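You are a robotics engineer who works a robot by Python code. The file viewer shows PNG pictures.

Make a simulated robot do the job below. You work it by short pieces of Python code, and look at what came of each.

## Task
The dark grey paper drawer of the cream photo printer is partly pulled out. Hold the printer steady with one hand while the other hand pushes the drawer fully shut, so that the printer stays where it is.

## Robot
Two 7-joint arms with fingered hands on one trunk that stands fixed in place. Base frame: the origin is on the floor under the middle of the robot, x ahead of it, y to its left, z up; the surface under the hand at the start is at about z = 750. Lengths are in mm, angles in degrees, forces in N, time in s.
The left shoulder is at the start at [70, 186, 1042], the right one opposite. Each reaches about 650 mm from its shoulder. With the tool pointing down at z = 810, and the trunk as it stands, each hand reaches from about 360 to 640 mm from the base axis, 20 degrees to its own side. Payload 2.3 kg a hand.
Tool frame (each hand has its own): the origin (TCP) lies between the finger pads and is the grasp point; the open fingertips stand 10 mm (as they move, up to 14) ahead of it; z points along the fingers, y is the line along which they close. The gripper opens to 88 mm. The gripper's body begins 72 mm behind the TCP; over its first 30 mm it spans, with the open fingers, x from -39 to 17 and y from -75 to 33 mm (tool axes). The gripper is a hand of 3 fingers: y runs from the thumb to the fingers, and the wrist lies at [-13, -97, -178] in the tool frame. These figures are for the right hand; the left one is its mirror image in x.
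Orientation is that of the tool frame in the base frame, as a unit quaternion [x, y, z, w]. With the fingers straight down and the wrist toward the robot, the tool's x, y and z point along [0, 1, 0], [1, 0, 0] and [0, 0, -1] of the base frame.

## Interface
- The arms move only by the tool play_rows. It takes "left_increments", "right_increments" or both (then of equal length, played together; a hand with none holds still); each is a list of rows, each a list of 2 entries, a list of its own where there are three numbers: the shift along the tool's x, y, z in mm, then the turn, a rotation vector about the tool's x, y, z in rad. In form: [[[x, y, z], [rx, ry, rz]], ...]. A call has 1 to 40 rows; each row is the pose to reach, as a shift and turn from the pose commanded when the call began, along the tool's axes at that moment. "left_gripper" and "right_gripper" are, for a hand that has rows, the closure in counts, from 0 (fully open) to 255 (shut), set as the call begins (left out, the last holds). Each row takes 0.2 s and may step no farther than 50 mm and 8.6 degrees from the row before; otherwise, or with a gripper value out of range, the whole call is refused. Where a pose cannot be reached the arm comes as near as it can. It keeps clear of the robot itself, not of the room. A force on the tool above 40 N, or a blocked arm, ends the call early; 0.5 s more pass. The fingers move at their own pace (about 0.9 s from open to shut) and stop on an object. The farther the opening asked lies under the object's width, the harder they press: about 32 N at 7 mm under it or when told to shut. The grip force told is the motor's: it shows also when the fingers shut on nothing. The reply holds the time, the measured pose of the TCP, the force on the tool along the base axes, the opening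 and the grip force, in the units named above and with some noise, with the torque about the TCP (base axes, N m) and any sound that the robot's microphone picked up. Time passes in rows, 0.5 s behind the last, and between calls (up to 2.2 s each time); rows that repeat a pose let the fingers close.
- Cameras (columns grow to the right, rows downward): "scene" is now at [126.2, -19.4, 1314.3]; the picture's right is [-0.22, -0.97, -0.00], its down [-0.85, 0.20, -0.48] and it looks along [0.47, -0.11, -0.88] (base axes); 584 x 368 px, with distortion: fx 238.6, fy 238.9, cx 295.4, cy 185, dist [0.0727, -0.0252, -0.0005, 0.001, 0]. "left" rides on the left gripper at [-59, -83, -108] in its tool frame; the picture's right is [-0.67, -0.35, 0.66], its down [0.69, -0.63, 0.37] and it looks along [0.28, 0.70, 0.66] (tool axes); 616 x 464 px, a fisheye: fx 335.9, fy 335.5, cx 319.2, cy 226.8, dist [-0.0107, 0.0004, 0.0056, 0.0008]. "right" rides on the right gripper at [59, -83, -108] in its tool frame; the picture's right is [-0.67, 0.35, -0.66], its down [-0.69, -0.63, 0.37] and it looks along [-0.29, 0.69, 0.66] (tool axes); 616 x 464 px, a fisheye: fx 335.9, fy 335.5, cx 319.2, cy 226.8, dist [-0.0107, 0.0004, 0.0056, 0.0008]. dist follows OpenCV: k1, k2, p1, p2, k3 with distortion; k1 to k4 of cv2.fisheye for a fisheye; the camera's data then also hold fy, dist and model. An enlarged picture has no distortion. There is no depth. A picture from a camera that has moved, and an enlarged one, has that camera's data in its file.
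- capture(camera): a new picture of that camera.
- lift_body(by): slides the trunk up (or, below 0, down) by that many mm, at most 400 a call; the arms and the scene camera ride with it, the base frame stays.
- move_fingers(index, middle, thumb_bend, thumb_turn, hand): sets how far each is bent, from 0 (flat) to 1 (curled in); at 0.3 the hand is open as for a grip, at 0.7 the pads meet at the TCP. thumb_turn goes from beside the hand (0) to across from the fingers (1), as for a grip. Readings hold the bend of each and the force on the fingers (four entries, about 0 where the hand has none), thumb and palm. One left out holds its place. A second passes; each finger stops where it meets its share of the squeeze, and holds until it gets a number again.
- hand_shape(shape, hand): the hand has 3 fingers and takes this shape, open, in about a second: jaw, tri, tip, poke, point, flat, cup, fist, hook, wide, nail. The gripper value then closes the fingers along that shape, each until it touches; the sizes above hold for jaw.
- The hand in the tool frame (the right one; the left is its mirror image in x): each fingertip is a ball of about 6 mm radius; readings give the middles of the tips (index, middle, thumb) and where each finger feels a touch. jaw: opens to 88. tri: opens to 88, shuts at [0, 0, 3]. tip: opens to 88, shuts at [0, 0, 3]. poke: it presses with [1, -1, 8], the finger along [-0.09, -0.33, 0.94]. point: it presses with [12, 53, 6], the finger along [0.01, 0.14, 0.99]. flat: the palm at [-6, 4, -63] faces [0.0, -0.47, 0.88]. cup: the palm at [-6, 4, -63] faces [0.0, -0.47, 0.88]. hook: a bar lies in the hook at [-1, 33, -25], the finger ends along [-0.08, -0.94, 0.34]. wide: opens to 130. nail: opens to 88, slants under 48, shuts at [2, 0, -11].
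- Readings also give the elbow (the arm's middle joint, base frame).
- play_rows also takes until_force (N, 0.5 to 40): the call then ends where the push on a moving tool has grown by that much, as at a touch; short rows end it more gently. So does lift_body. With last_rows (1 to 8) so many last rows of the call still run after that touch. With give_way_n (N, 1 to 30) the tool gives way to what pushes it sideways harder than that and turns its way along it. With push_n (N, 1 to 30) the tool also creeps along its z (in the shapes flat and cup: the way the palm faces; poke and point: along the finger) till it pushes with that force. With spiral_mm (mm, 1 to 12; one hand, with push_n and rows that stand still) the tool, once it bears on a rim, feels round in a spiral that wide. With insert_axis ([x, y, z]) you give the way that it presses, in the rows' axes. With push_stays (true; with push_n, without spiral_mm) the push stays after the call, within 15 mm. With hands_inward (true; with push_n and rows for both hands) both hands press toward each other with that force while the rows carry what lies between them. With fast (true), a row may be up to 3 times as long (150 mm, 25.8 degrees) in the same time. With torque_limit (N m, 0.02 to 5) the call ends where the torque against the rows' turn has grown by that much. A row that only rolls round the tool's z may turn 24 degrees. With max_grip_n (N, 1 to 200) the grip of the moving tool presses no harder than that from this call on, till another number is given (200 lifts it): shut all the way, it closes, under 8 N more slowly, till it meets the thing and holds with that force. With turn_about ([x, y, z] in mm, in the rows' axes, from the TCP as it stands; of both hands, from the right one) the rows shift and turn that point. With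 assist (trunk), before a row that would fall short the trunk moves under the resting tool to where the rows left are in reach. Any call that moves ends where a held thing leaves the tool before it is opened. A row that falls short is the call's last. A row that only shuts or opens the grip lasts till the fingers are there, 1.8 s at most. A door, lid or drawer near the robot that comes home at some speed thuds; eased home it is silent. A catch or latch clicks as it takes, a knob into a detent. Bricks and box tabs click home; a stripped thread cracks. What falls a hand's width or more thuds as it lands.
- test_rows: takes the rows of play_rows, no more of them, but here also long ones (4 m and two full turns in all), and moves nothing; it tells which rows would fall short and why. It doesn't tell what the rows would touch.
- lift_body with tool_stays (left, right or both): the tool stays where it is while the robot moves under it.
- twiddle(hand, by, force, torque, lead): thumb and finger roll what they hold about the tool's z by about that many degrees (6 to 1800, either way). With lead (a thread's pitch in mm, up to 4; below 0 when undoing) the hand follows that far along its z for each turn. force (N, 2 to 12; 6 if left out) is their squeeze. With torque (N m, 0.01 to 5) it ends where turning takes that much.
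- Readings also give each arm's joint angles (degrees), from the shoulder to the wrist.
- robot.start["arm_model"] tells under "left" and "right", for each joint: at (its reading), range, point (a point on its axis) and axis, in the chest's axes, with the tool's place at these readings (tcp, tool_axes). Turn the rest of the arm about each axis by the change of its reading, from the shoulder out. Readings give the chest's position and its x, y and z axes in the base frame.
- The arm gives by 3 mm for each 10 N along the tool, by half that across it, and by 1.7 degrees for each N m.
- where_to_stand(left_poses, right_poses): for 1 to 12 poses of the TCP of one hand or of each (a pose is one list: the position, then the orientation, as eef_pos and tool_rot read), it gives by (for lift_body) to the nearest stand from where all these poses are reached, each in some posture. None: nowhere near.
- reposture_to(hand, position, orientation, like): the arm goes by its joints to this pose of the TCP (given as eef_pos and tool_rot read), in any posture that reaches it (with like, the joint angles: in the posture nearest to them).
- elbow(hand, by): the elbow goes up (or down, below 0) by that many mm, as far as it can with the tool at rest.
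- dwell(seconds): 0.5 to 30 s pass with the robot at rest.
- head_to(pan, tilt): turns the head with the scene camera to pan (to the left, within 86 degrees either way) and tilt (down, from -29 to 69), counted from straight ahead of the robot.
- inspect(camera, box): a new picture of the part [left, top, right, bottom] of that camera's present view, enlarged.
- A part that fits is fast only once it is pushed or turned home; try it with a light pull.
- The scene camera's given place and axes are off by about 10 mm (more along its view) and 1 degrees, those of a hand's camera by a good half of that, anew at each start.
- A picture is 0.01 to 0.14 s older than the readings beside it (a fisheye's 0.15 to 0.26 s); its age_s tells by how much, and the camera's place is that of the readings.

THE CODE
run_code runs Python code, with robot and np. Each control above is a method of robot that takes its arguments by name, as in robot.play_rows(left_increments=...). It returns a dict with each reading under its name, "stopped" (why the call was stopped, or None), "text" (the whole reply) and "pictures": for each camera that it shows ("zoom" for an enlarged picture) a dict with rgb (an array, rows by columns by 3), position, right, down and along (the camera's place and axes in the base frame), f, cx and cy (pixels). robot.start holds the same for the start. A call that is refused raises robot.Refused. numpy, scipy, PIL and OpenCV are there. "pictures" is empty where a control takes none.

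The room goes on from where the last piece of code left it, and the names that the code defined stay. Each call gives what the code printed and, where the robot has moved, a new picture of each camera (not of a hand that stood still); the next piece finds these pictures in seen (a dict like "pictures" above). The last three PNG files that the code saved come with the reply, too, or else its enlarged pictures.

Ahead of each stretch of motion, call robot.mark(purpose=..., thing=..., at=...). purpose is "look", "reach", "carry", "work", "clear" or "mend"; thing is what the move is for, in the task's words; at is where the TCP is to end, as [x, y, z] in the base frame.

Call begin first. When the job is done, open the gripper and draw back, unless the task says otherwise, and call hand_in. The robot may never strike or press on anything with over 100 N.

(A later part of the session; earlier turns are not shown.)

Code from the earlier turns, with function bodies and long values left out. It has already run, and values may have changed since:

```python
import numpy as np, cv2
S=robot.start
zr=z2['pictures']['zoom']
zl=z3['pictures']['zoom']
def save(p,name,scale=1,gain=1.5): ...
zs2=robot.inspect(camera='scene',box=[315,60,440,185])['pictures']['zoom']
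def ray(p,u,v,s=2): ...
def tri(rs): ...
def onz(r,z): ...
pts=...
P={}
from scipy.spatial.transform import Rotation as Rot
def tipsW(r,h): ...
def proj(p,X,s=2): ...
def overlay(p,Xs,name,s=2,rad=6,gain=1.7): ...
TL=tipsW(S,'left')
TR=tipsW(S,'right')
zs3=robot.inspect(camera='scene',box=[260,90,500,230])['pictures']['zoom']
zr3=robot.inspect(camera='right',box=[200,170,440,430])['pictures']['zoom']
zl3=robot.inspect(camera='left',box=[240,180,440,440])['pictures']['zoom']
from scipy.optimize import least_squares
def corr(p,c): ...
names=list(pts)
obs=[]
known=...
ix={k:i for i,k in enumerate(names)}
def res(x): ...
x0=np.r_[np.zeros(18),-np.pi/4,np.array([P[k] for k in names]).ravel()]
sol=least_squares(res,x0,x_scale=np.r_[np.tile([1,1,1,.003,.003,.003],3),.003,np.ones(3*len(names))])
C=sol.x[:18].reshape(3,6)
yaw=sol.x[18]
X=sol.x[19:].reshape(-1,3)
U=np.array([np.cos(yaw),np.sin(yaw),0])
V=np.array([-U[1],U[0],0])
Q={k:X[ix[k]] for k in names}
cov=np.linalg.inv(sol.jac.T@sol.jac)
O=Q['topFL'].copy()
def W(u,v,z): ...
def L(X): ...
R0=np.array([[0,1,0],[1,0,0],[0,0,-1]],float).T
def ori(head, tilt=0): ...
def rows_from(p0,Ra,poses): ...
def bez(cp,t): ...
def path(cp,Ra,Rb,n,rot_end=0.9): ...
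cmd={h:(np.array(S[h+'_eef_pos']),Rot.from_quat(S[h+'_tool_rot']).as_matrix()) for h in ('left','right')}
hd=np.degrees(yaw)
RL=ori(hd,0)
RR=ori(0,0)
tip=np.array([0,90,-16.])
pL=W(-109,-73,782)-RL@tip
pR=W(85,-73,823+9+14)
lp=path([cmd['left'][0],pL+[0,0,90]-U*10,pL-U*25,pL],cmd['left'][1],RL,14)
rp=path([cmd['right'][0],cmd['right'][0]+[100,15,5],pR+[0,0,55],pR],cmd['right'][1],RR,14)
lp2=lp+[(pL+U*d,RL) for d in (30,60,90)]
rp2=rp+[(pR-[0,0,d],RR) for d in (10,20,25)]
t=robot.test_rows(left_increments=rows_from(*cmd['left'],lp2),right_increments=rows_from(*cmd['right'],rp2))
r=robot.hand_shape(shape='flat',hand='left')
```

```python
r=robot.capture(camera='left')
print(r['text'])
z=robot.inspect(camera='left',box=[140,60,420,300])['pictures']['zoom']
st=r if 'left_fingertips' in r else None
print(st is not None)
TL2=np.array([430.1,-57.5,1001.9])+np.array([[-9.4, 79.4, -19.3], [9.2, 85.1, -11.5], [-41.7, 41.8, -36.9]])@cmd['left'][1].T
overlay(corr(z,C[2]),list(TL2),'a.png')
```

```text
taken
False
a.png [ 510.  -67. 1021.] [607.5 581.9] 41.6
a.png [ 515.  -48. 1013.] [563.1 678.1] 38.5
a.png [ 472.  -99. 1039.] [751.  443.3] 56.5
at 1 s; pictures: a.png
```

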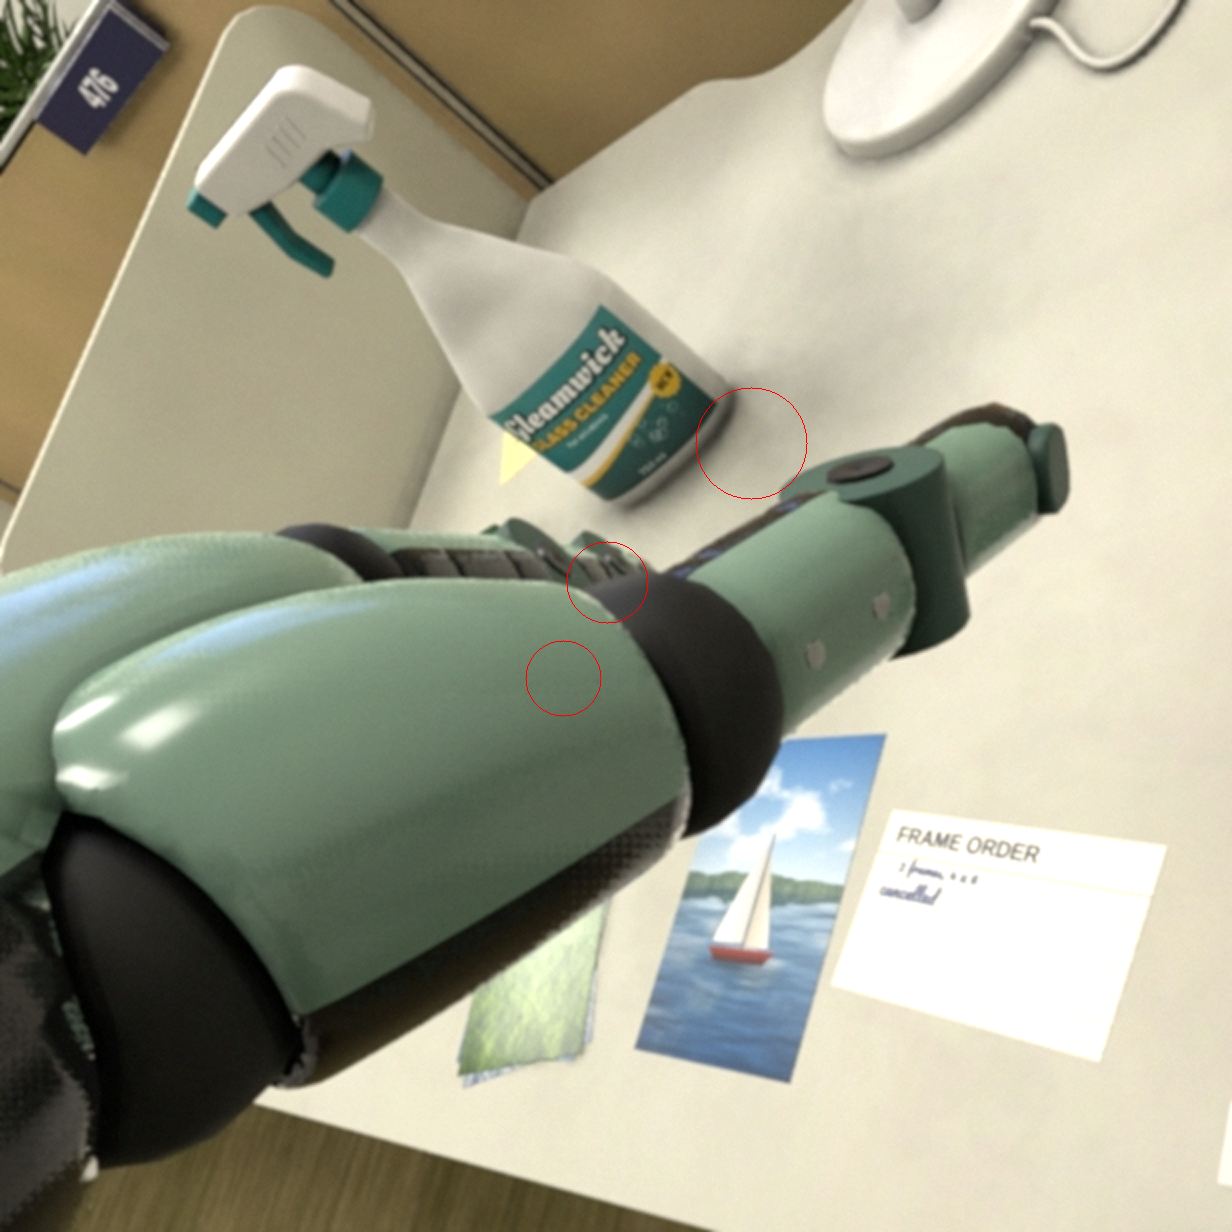

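```python
tipM=np.array([9.2,85.1,-11.5])
pL=W(-109,-68,783)-RL@tipM
pR=W(85,-73,848)
lp=path([cmd['left'][0],pL+[0,0,90]-U*10,pL-U*25,pL],cmd['left'][1],RL,15)
rp=path([cmd['right'][0],cmd['right'][0]+[100,15,5],pR+[0,0,55],pR],cmd['right'][1],RR,15)
def show(r,keys=('eef_pos','tool_rot','force','moment','grip_width','finger forces','fingertips','bend','joint angles')):
    print('t',r['time'],'stopped',r['stopped'])
    for h in ('left','right'):
        for k in keys: print(' ',h,k,r[h+'_'+k])
        print(' ',h,'tips(u,v,z)',np.round([L(x) for x in tipsW(r,h)],1).tolist())
robot.mark(purpose='reach',thing='photo printer (right hand) and its paper drawer (left hand)',at=[float(a) for a in pR])
r=robot.play_rows(left_increments=rows_from(*cmd['left'],lp),right_increments=rows_from(*cmd['right'],rp),right_gripper=80)
print(r['text']);show(r,())
cmd['left']=lp[-1];cmd['right']=rp[-1]
print(pL,pR)
```

```text
time: 5.0
left_eef_pos: [346.9, -120.8, 771.4]
left_tool_rot: [0.924, 0.383, 0.001, 0.0]
left_force: [1.0, 0.1, -1.1]
left_moment: [0.0, -0.02, 0.06]
left_grip_width: 0.0
left_grasp_force: 0.1
left_shape: flat
left_bend: [0.02, 0.0, 0.7, 0.0]
left_finger forces: [0.0, 0.0, 0.0, 0.0, 0.0, 0.1]
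left_fingertips: [[-11.0, 78.0, -16.4], [8.5, 88.9, -15.9], [-33.5, 46.8, -39.0]]
left_joint angles: [104.5, -10.7, 53.3, 98.6, 49.1, 39.2, -86.0]
left_elbow: [288.3, 123.7, 1085.6]
right_eef_pos: [545.5, -312.9, 847.9]
right_tool_rot: [0.707, 0.707, 0.001, -0.002]
right_force: [-0.7, -0.4, 0.1]
right_moment: [-0.03, 0.03, 0.01]
right_grip_width: 61.7
right_grasp_force: 0.1
right_shape: jaw
right_bend: [0.42, 0.43, 0.42, 0.99]
right_finger forces: [0.1, 0.1, 0.1, 0.1, 0.0, 0.0]
right_fingertips: [[5.3, 36.2, 4.0], [-9.0, 36.2, 3.1], [-0.1, -36.6, 2.6]]
right_joint angles: [111.2, -0.2, -43.6, 63.8, -95.1, 41.6, 111.8]
right_elbow: [288.9, -201.4, 1108.9]
left joints allow a turn about the tool's z of: [80.0, -60.0]
right joints allow a turn about the tool's z of: [30.0, -30.0]
trunk travel left (down, up): [-600.0, 240.0]
chest position: [5.9, -2.0, 1043.4]
chest axes: [[1.0, 0.0, -0.0057], [0.0, 1.0, 0.0021], [0.0057, -0.0021, 1.0]]
head pan, tilt: [-12.9, 61.0]
t 5.0 stopped None
  left tips(u,v,z) [[-116.2, -89.2, 787.8], [-105.4, -69.6, 787.4], [-147.3, -111.9, 810.4]]
  right tips(u,v,z) [[103.6, -43.2, 843.9], [113.8, -53.2, 844.7], [56.3, -98.7, 845.4]]
[ 348.03174143 -119.94626314  771.5       ] [ 547.38442966 -315.32526839  848.        ]
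at 5 s; pictures: scene, right, left
```

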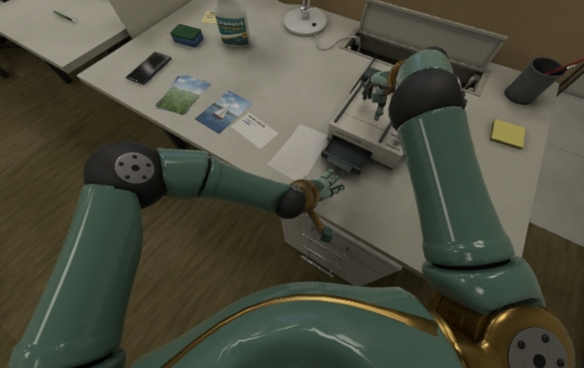

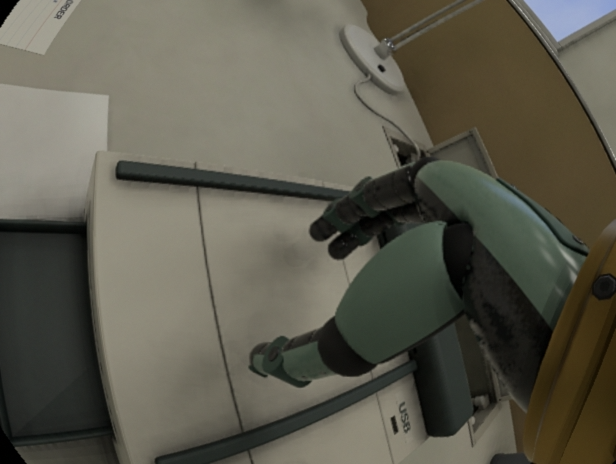

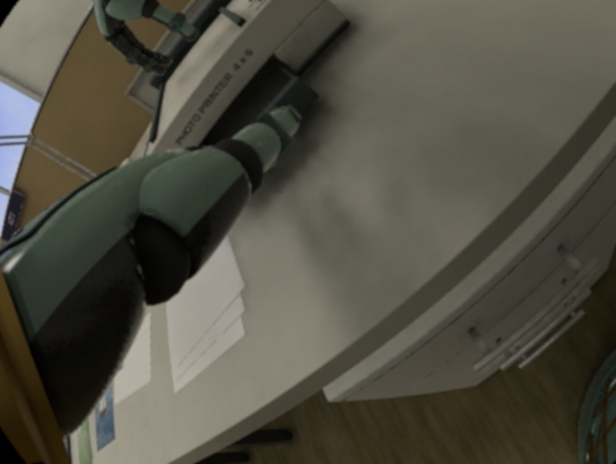

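```python
r1=r
a1=robot.inspect(camera='scene',box=[300,100,420,220])['pictures']['zoom']
b1=robot.inspect(camera='left',box=[160,0,370,200])['pictures']['zoom']
c1=robot.inspect(camera='right',box=[20,130,420,464])['pictures']['zoom']
ks=['topFL','topFR','botFR','railL_front','railR_front','lipL','lipR','drTL','drTR','drBR','usb','seamL','seamR']
pp=[Q[k] for k in ks]+list(tipsW(r1,'left'))+list(tipsW(r1,'right'))
import io,contextlib
with contextlib.redirect_stdout(io.StringIO()):
    overlay(corr(a1,C[0]),pp,'a.png',rad=2);overlay(corr(b1,C[2]),pp,'b.png',rad=2,gain=2.2);overlay(corr(c1,C[1]),pp,'c.png',rad=2)
```

```text
at 5 s; pictures: a.png, b.png, c.png
```

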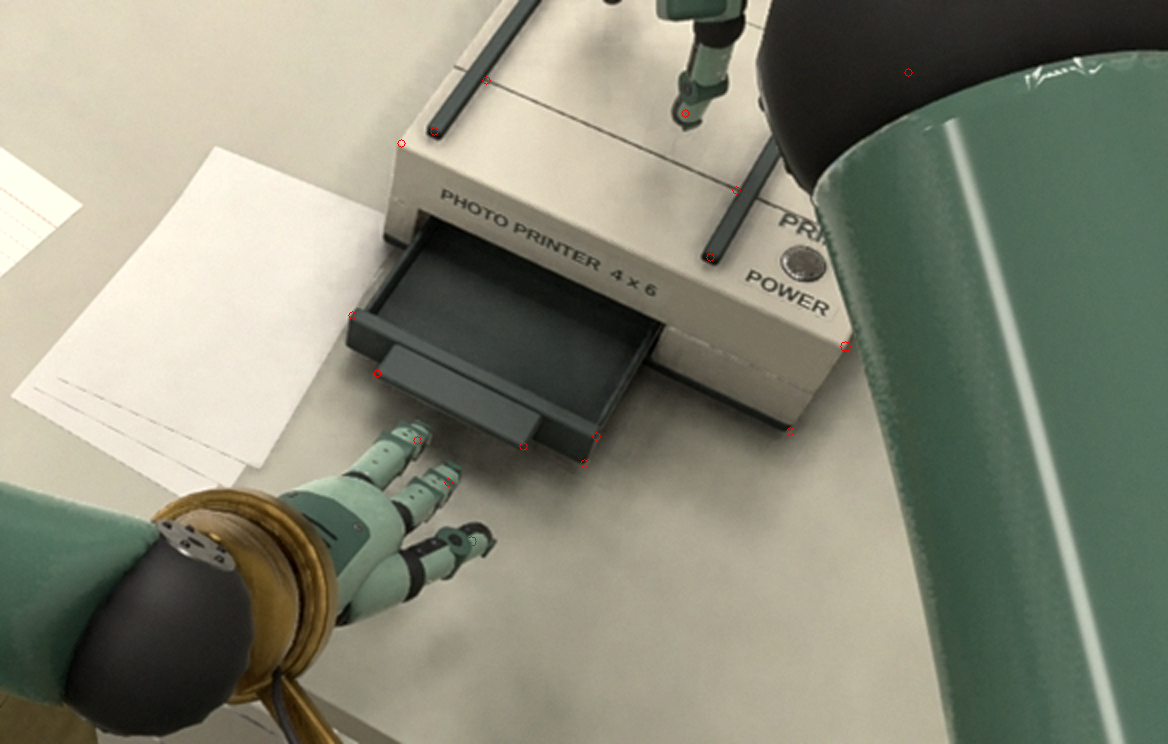

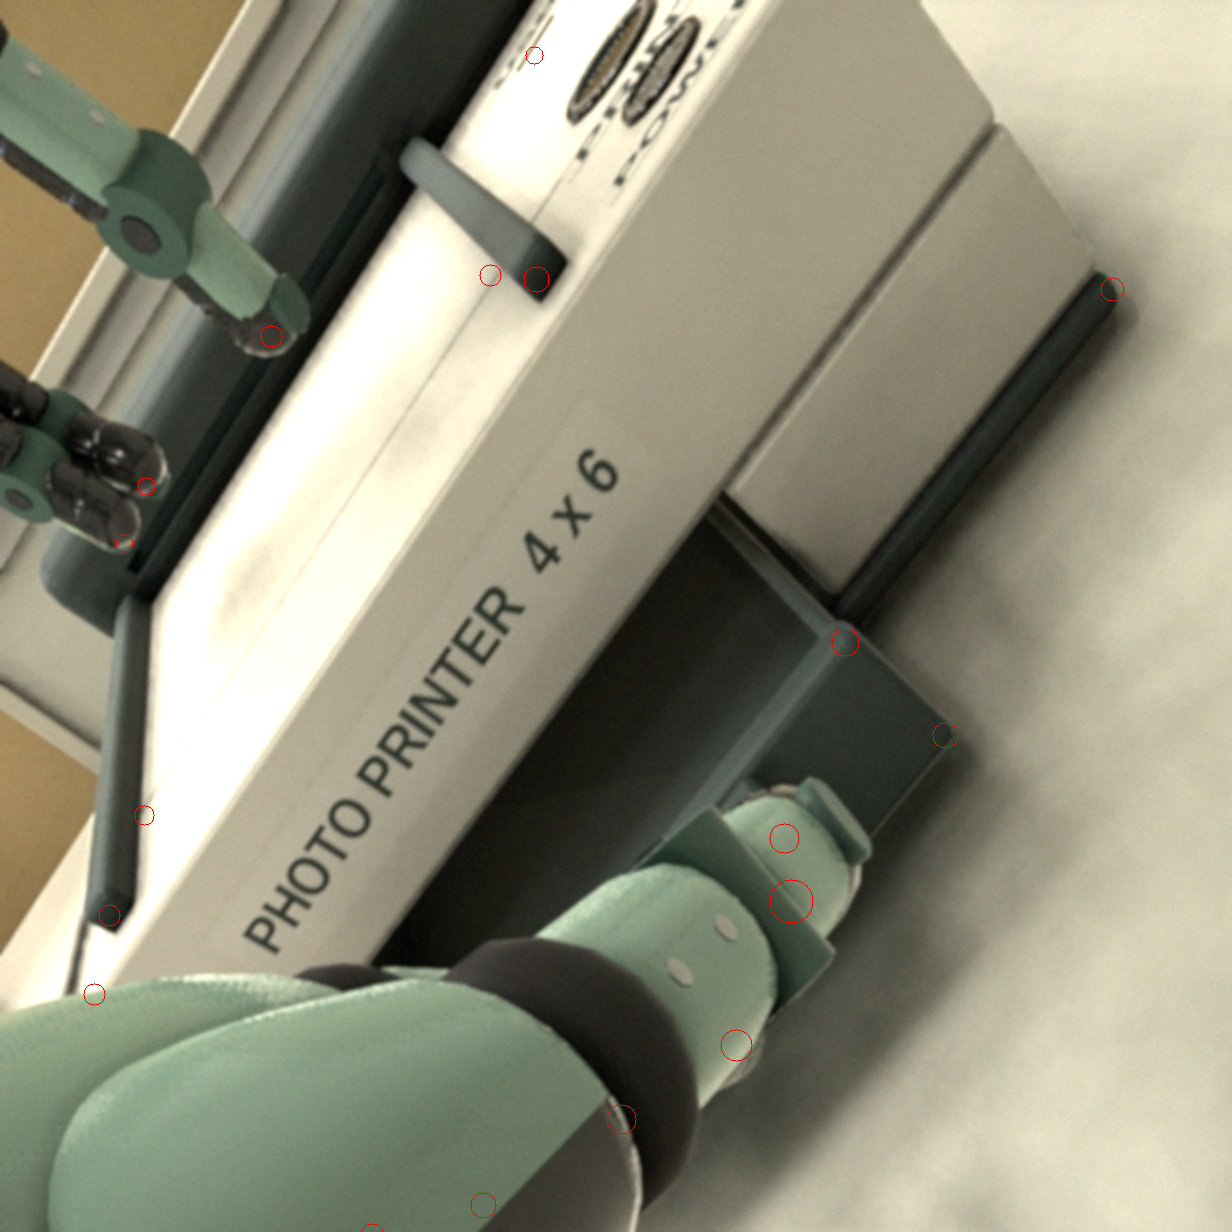

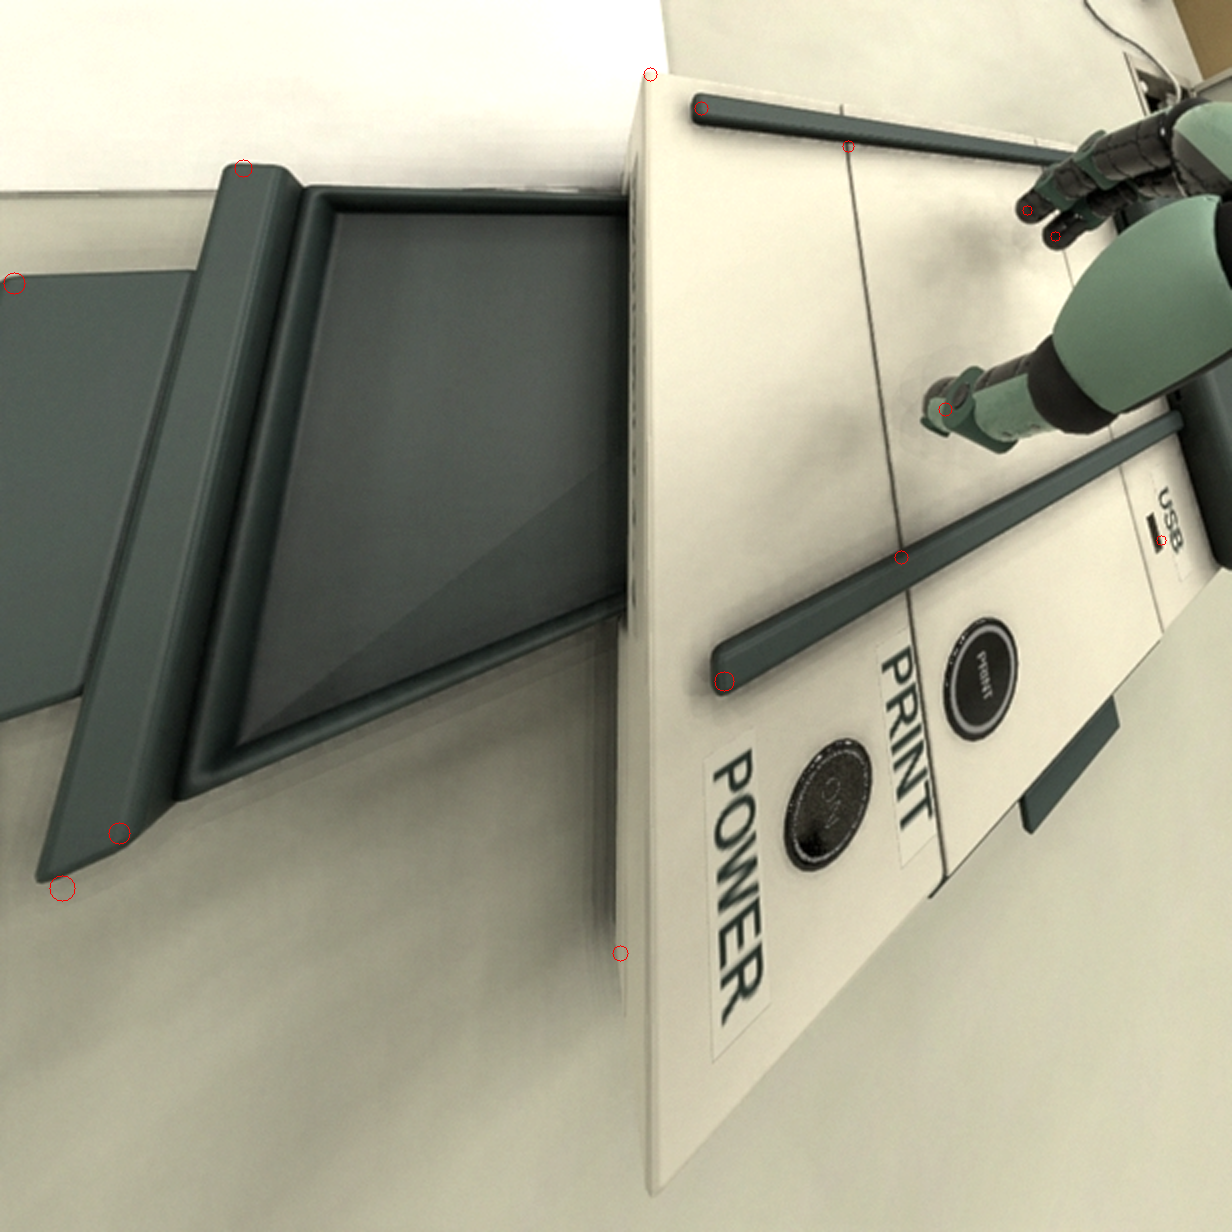

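```python
robot.mark(purpose='work',thing='photo printer: hold it steady',at=[float(a) for a in W(85,-73,832)])
ds=[4,8,11,13,15,17,19,21,23]
r=robot.play_rows(right_increments=[[[0,0,d],[0,0,0]] for d in ds],until_force=3)
show(r,('eef_pos','force','finger forces'))
r2=r
if r['stopped']:
    r=robot.play_rows(right_increments=[[[0,0,0],[0,0,0]]]*7,push_n=20,push_stays=True)
    print(r['text']);show(r,())
```

```text
t 7.4 stopped stopped in row 9 (right hand): the force on the tool changed by as much as was asked; the commanded pose now lies on the row's line, as far along as the tool got
  left eef_pos [346.9, -120.8, 771.2]
  left force [0.3, -0.5, -0.6]
  left finger forces [0.0, 0.0, 0.1, 0.0, 0.1, 0.0]
  left tips(u,v,z) [[-116.2, -89.2, 787.4], [-105.4, -69.6, 786.9], [-147.2, -111.9, 810.1]]
  right eef_pos [547.0, -313.6, 830.7]
  right force [0.4, 0.0, 2.5]
  right finger forces [0.0, 2.3, 0.1, 0.0, 0.1, 0.0]
  right tips(u,v,z) [[105.2, -42.6, 826.8], [115.4, -52.7, 827.7], [57.8, -98.1, 828.0]]
time: 9.0
left_eef_pos: [345.0, -117.1, 772.3]
left_tool_rot: [0.924, 0.383, 0.001, 0.0]
left_force: [0.3, 0.7, -0.2]
left_mean force: [0.23, 0.03, -0.09]
left_moment: [0.02, 0.02, -0.02]
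left_grip_width: 0.0
left_grasp_force: 0.1
left_shape: flat
left_bend: [0.02, 0.0, 0.7, 0.0]
left_finger forces: [0.0, 0.0, 0.1, 0.0, 0.1, 0.1]
left_fingertips: [[-11.0, 78.0, -16.4], [8.5, 88.9, -15.9], [-33.5, 46.8, -39.0]]
left_joint angles: [104.3, -11.0, 53.0, 97.5, 49.8, 38.4, -86.8]
left_elbow: [288.0, 124.5, 1084.5]
right_eef_pos: [546.5, -313.5, 828.9]
right_tool_rot: [0.708, 0.707, 0.001, 0.003]
right_force: [4.2, -1.5, 19.8]
right_mean force: [2.64, -1.11, 16.71]
right_still pressing with: 20
right_moment: [-0.06, 0.04, 0.0]
right_grip_width: 59.4
right_grasp_force: 0.0
right_shape: jaw
right_bend: [0.43, 0.42, 0.43, 0.99]
right_finger forces: [0.0, 9.3, 0.0, 0.0, 11.0, 0.0]
right_fingertips: [[4.5, 36.1, 2.4], [-9.2, 37.1, 2.9], [-0.1, -36.6, 2.6]]
right_touch: [-, [-8.5, 36.7, 10.0], [2.9, -41.1, 8.5]]
right_joint angles: [107.0, 1.4, -42.5, 60.3, -93.4, 39.7, 110.9]
right_elbow: [293.8, -205.6, 1094.0]
right joints allow a turn about the tool's z of: [30.0, -30.0]
trunk travel left (down, up): [-600.0, 240.0]
chest position: [1.9, 0.7, 1042.3]
chest axes: [[1.0, 0.0, -0.0015], [0.0, 1.0, -0.0005], [0.0015, 0.0005, 1.0]]
head pan, tilt: [-12.9, 61.0]
t 9.0 stopped None
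  left tips(u,v,z) [[-120.2, -88.0, 788.7], [-109.4, -68.4, 788.3], [-151.3, -110.7, 811.3]]
  right tips(u,v,z) [[105.3, -43.6, 826.7], [115.8, -52.5, 826.2], [57.4, -98.4, 826.1]]
at 9 s; pictures: scene, right
```

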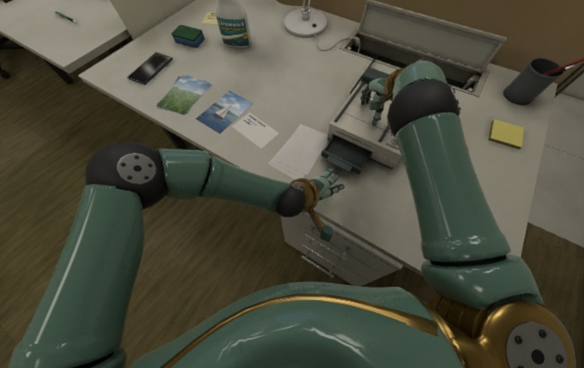

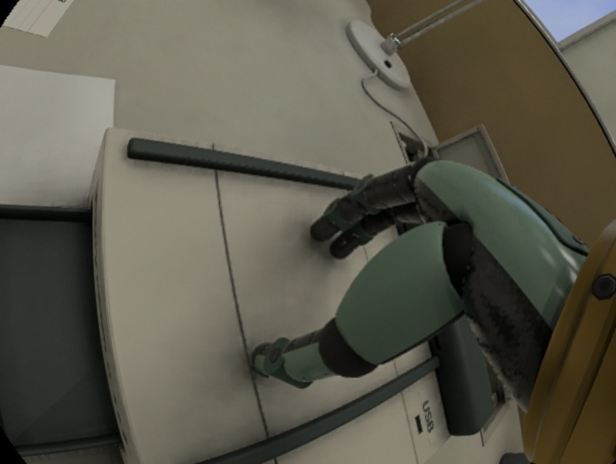

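```python
r3=r
extra=[(2,b1,'drTR',(846,630),6),(2,b1,'drBR',(955,745),6),(2,b1,'lipR_root',(748,783),6),(2,b1,'botFR',(1120,297),6),(2,b1,'railR_front',(538,268),8),(2,b1,'railL_front',(110,908),8),
(2,b1,'power',(660,70),6),(2,b1,'print',(612,58),6),
(1,c1,'lipL_root',(195,270),5),(1,c1,'lipR_root',(82,693),5),(1,c1,'topFL',(645,73),4),(1,c1,'topFR',(655,1195),6),(1,c1,'power',(828,803),4),(1,c1,'print',(980,678),4),(1,c1,'usb',(1155,533),4),(1,c1,'railL_front',(700,108),5),(1,c1,'railR_front',(722,668),6)]
for ci,c,k,uv,sg in extra: obs.append((ci,c,ix[k],np.array(uv,float),sg))
def res2(x):
    X=x[19:].reshape(-1,3)
    return np.r_[res(x),(X[ix['topFL']][2]-820)/0.7]
sol2=least_squares(res2,sol.x,x_scale=np.r_[np.tile([1,1,1,.003,.003,.003],3),.003,np.ones(3*len(names))])
X2=sol2.x[19:].reshape(-1,3);C2=sol2.x[:18].reshape(3,6)
print(sol2.cost,np.degrees(sol2.x[18]),np.round(C2[:,:3],1))
for k in names: print(k,np.round(L(X2[ix[k]]),1))
ref_s=robot.inspect(camera='scene',box=[300,100,420,220])['pictures']['zoom']
ref_r=robot.inspect(camera='right',box=[20,60,420,464])['pictures']['zoom']
```

```text
37.417611438119344 -44.95286513177447 [[ 2.5  2.2  4.5]
 [ 6.  -1.9  3.2]
 [-1.7  0.1 11.1]]
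topFL [5.000e-01 1.700e+00 8.202e+02]
topFR [   2.1 -196.2  819.8]
botFR [   2.9 -196.4  754.6]
railL_front [ 11.   -8.7 823.6]
railR_front [  11.8 -134.3  823.2]
railR_back [ 185.3 -133.6  825.8]
lipL [-82.8 -37.7 781.2]
lipR [ -82.2 -106.1  781.1]
lipL_root [-66.3 -38.  783.4]
lipR_root [ -66.2 -106.4  782.8]
drTL [-63.9 -14.9 783.4]
drTR [ -62.7 -129.2  783.3]
drBR [ -64.3 -129.4  762.4]
power [  30.3 -167.8  821.2]
print [  70.2 -167.8  821.1]
usb [ 154.5 -166.6  820.5]
paper [  9.3  99.3 752.6]
seamL [ 51.6 -12.8 820.5]
seamR [  50.9 -129.6  822. ]
seam2L [145.8 -12.  819.5]
seam2R [ 138.7 -128.9  824.5]
at 9 s; pictures: 023_zoom.png, 024_zoom.png
```

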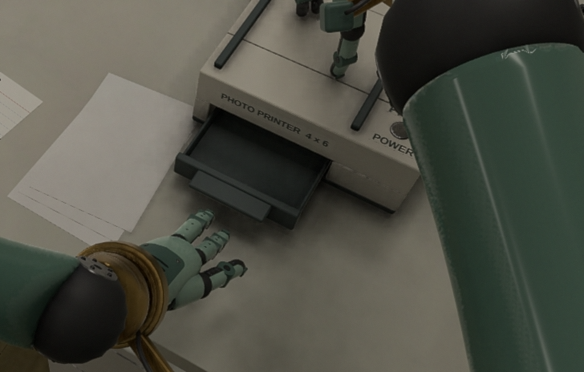

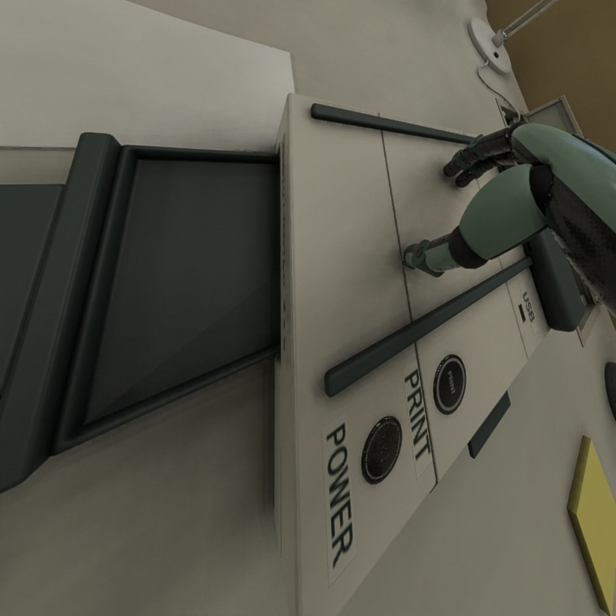

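```python
fw=[3,7,11,15,19]+list(range(23,68,4))+[70,72.5]+[74+1.2*i for i in range(14)]
dn=[3,6,8,8.3]+[8.3]*(len(fw)-4)
print(len(fw),fw[-1])
p0=np.array(r3['left_eef_pos'])
robot.mark(purpose='work',thing='paper drawer: push it shut',at=[float(a) for a in p0+U*82-[0,0,8.3]])
r=robot.play_rows(left_increments=[[[0,float(f),float(d)],[0,0,0]] for f,d in zip(fw,dn)],until_force=12)
print(r['text']);show(r,())
r4=r
a2=robot.inspect(camera='scene',box=[300,100,420,220])['pictures']['zoom']
b2=robot.inspect(camera='left',box=[160,0,450,240])['pictures']['zoom']
c2=robot.inspect(camera='right',box=[20,60,420,464])['pictures']['zoom']
save(a2,'a.png',2);save(b2,'b.png',2,2);save(c2,'c.png',2)
```

```text
33 89.6
time: 16.2
left_eef_pos: [404.3, -178.1, 763.9]
left_tool_rot: [0.924, 0.383, 0.0, 0.0]
left_force: [-8.4, 7.4, -1.5]
left_moment: [0.03, -0.01, 0.05]
left_grip_width: 0.0
left_grasp_force: 0.1
left_shape: flat
left_bend: [0.01, 0.02, 0.7, 0.0]
left_finger forces: [0.0, 11.1, 0.0, 0.0, 0.0, 0.0]
left_fingertips: [[-11.0, 78.0, -16.4], [8.6, 85.0, -11.5], [-34.2, 48.1, -38.9]]
left_touch: [-, [8.4, 89.8, -14.5], -]
left_joint angles: [87.6, -21.6, 62.9, 56.2, 73.4, 38.2, -130.3]
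left_elbow: [271.4, 81.9, 1016.6]
right_eef_pos: [542.9, -311.4, 829.9]
right_tool_rot: [0.707, 0.707, 0.0, 0.004]
right_force: [3.7, -1.5, 20.6]
right_still pressing with: 20
right_moment: [-0.05, 0.12, 0.08]
right_grip_width: 58.9
right_grasp_force: 0.0
right_shape: jaw
right_bend: [0.43, 0.44, 0.42, 1.0]
right_finger forces: [0.0, 8.6, 0.0, 0.0, 11.7, 0.1]
right_fingertips: [[4.5, 36.1, 2.4], [-9.6, 35.3, 3.1], [-2.0, -35.0, 2.9]]
right_touch: [-, [-6.6, 35.4, 10.2], [0.8, -40.2, 9.2]]
right_joint angles: [107.3, 1.2, -42.9, 60.2, -93.9, 40.2, 111.6]
right_elbow: [294.3, -206.9, 1090.6]
left joints allow a turn about the tool's z of: [10.0, -10.0]
trunk travel left (down, up): [-595.0, 245.0]
chest position: [-0.9, 2.4, 1037.0]
chest axes: [[1.0, 0.0003, 0.0013], [-0.0003, 1.0, -0.0027], [-0.0013, 0.0027, 1.0]]
head pan, tilt: [-12.9, 61.0]
heard: click
stopped in row 33 (left hand): the force on the tool changed by as much as was asked; the commanded pose now lies on the row's line, as far along as the tool got
t 16.2 stopped stopped in row 33 (left hand): the force on the tool changed by as much as was asked; the commanded pose now lies on the row's line, as far along as the tool got
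  left tips(u,v,z) [[-35.1, -88.7, 780.3], [-28.2, -69.1, 775.4], [-64.9, -112.1, 802.8]]
  right tips(u,v,z) [[101.3, -44.6, 827.7], [110.7, -55.1, 827.1], [55.9, -99.7, 826.8]]
at 16 s; pictures: scene, left, a.png, b.png, c.png
```

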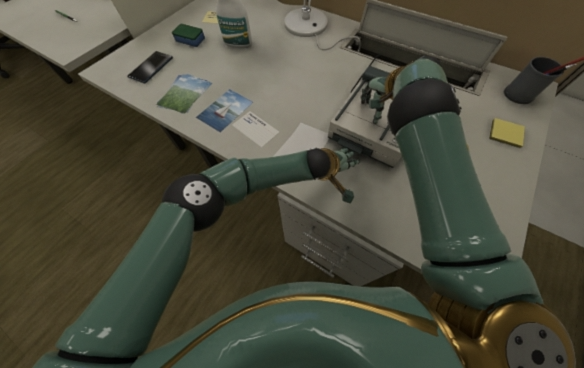

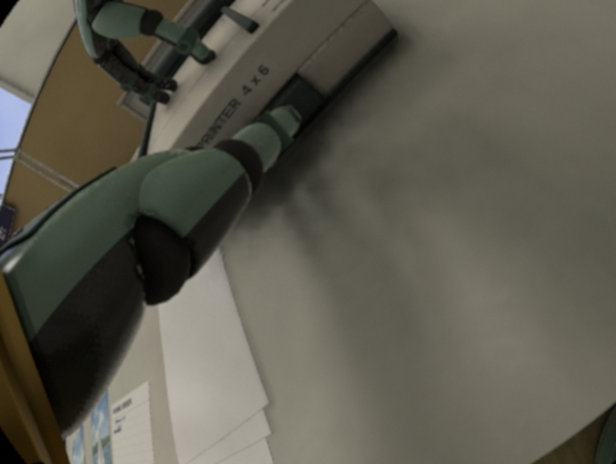

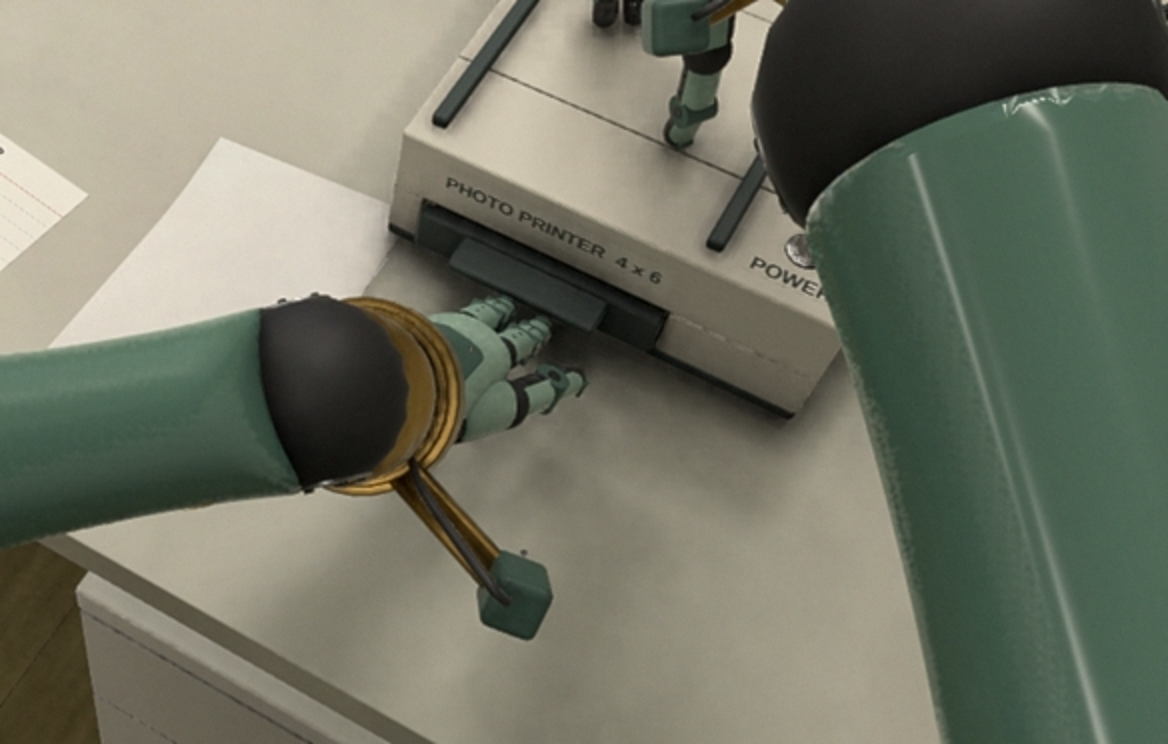

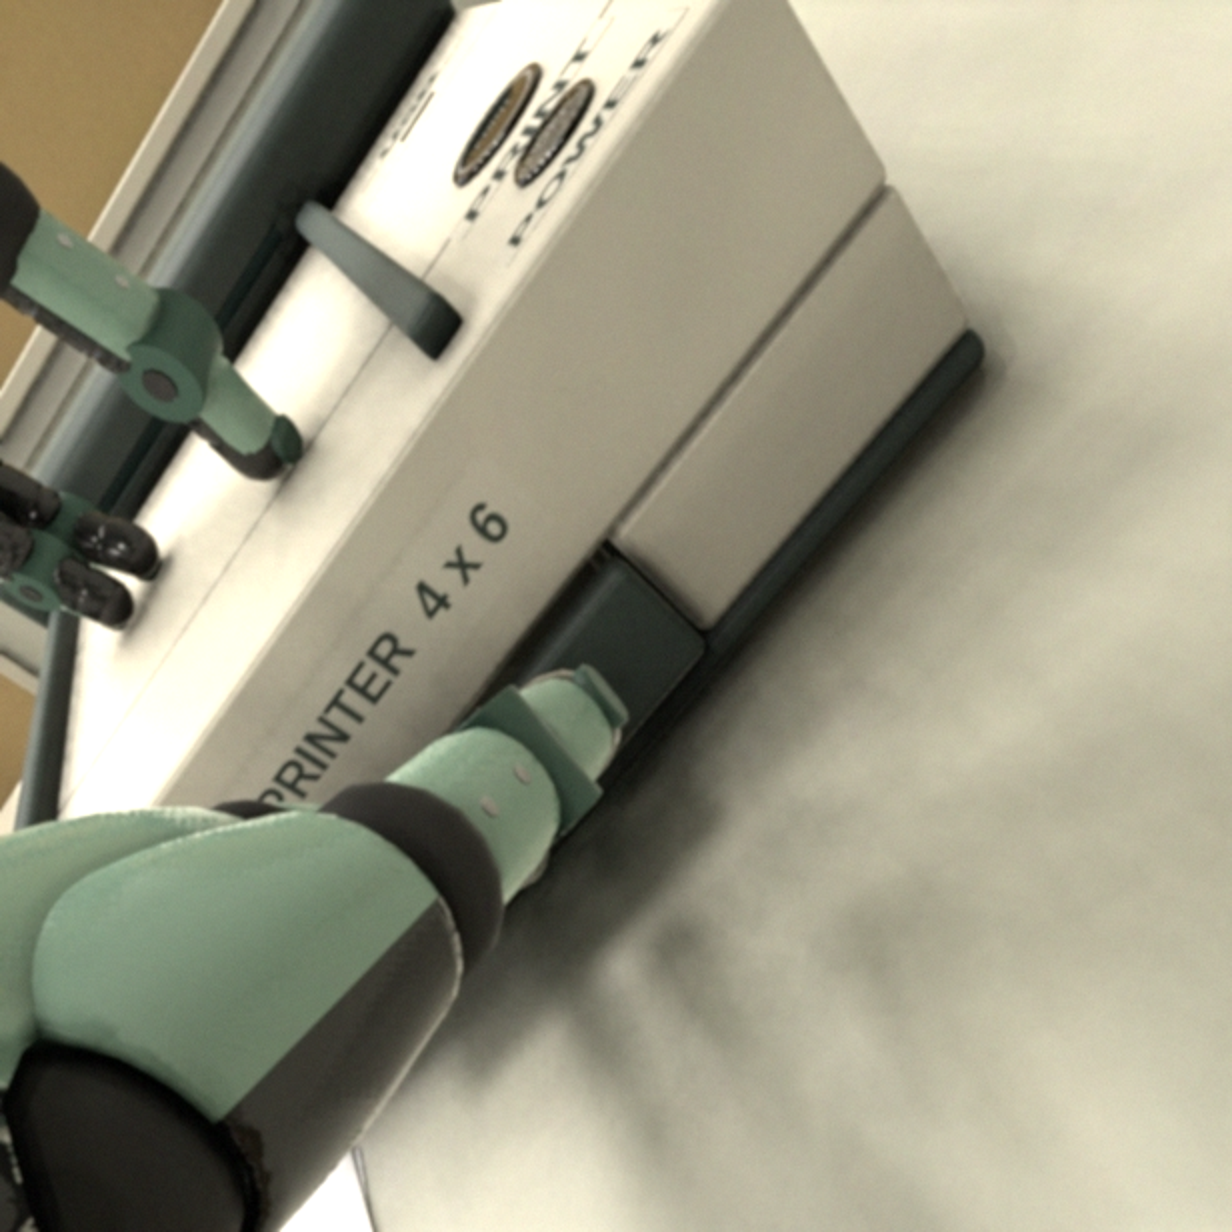

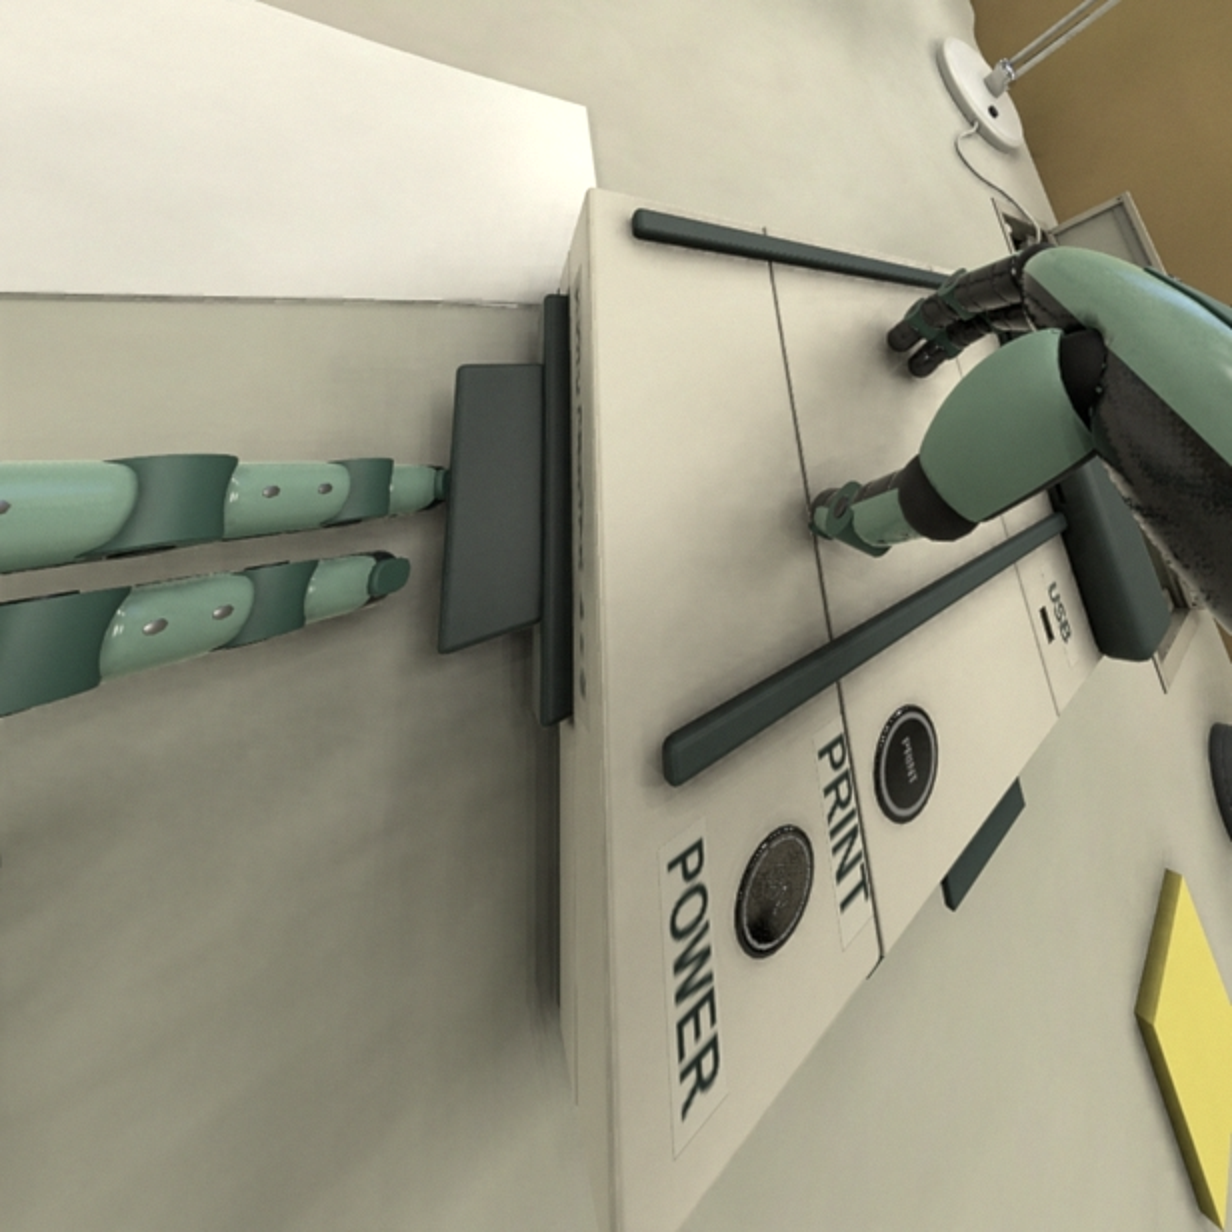

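```python
c3=robot.inspect(camera='right',box=[60,180,140,400])['pictures']['zoom']
b3=robot.inspect(camera='left',box=[255,55,345,145])['pictures']['zoom']
a3=robot.inspect(camera='scene',box=[322,120,392,175])['pictures']['zoom']
save(a3,'a.png',2,2.2);save(b3,'b.png',2,3);save(c3,'c.png',2,2.5)
cc=corr(c2,C2[1])
for n,uv,z in [('topFL',(591,188),820.2),('railL',(640,222),823.6),('railR',(673,760),823.2),('power',(774,890),821.2),('print',(906,763),821.1),('usb',(1047,624),820.5),('paper',(586,106),752.6),('lipL',(458,366),783),('lipR',(440,651),783),('lipLroot',(542,364),783),('lipRroot',(539,622),783),('plateR',(556,722),784)]:
    print(n,np.round(L(onz(ray(cc,*uv),z)),1))
cc=corr(ref_r,C2[1])
for n,uv,z in [('topFL',(290,94),820.2),('railL',(315,110),823.6),('railR',(331,383),823.2),('power',(382,449),821.2),('print',(450,384),821.1),('usb',(522,314),820.5),('paper',(290,53),752.6),('lipLroot',(64,184),783)]:
    print('before',n,np.round(L(onz(ray(cc,*uv,s=1),z)),1))
```

```text
topFL [  2.8   1.8 820.2]
railL [ 13.6  -8.6 823.6]
railR [  14.5 -134.3  823.2]
power [  32.5 -166.9  821.2]
print [  72.1 -166.6  821.1]
usb [ 156.6 -165.2  820.5]
paper [ 11.3  99.6 752.6]
lipL [-21.6 -38.  783. ]
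lipR [ -20.6 -105.4  783. ]
lipLroot [ -4.2 -37.5 783. ]
lipRroot [  -3.6 -106.1  783. ]
plateR [-1.000e-01 -1.288e+02  7.840e+02]
before topFL [  3.3   2.1 820.2]
before railL [ 14.3  -7.6 823.6]
before railR [  15.1 -134.7  823.2]
before power [  32.9 -167.5  821.2]
before print [  72.8 -167.4  821.1]
before usb [ 157.3 -166.8  820.5]
before paper [ 12.4  99.9 752.6]
before lipLroot [-64.3 -37.1 783. ]
at 16 s; pictures: a.png, b.png, c.png
```

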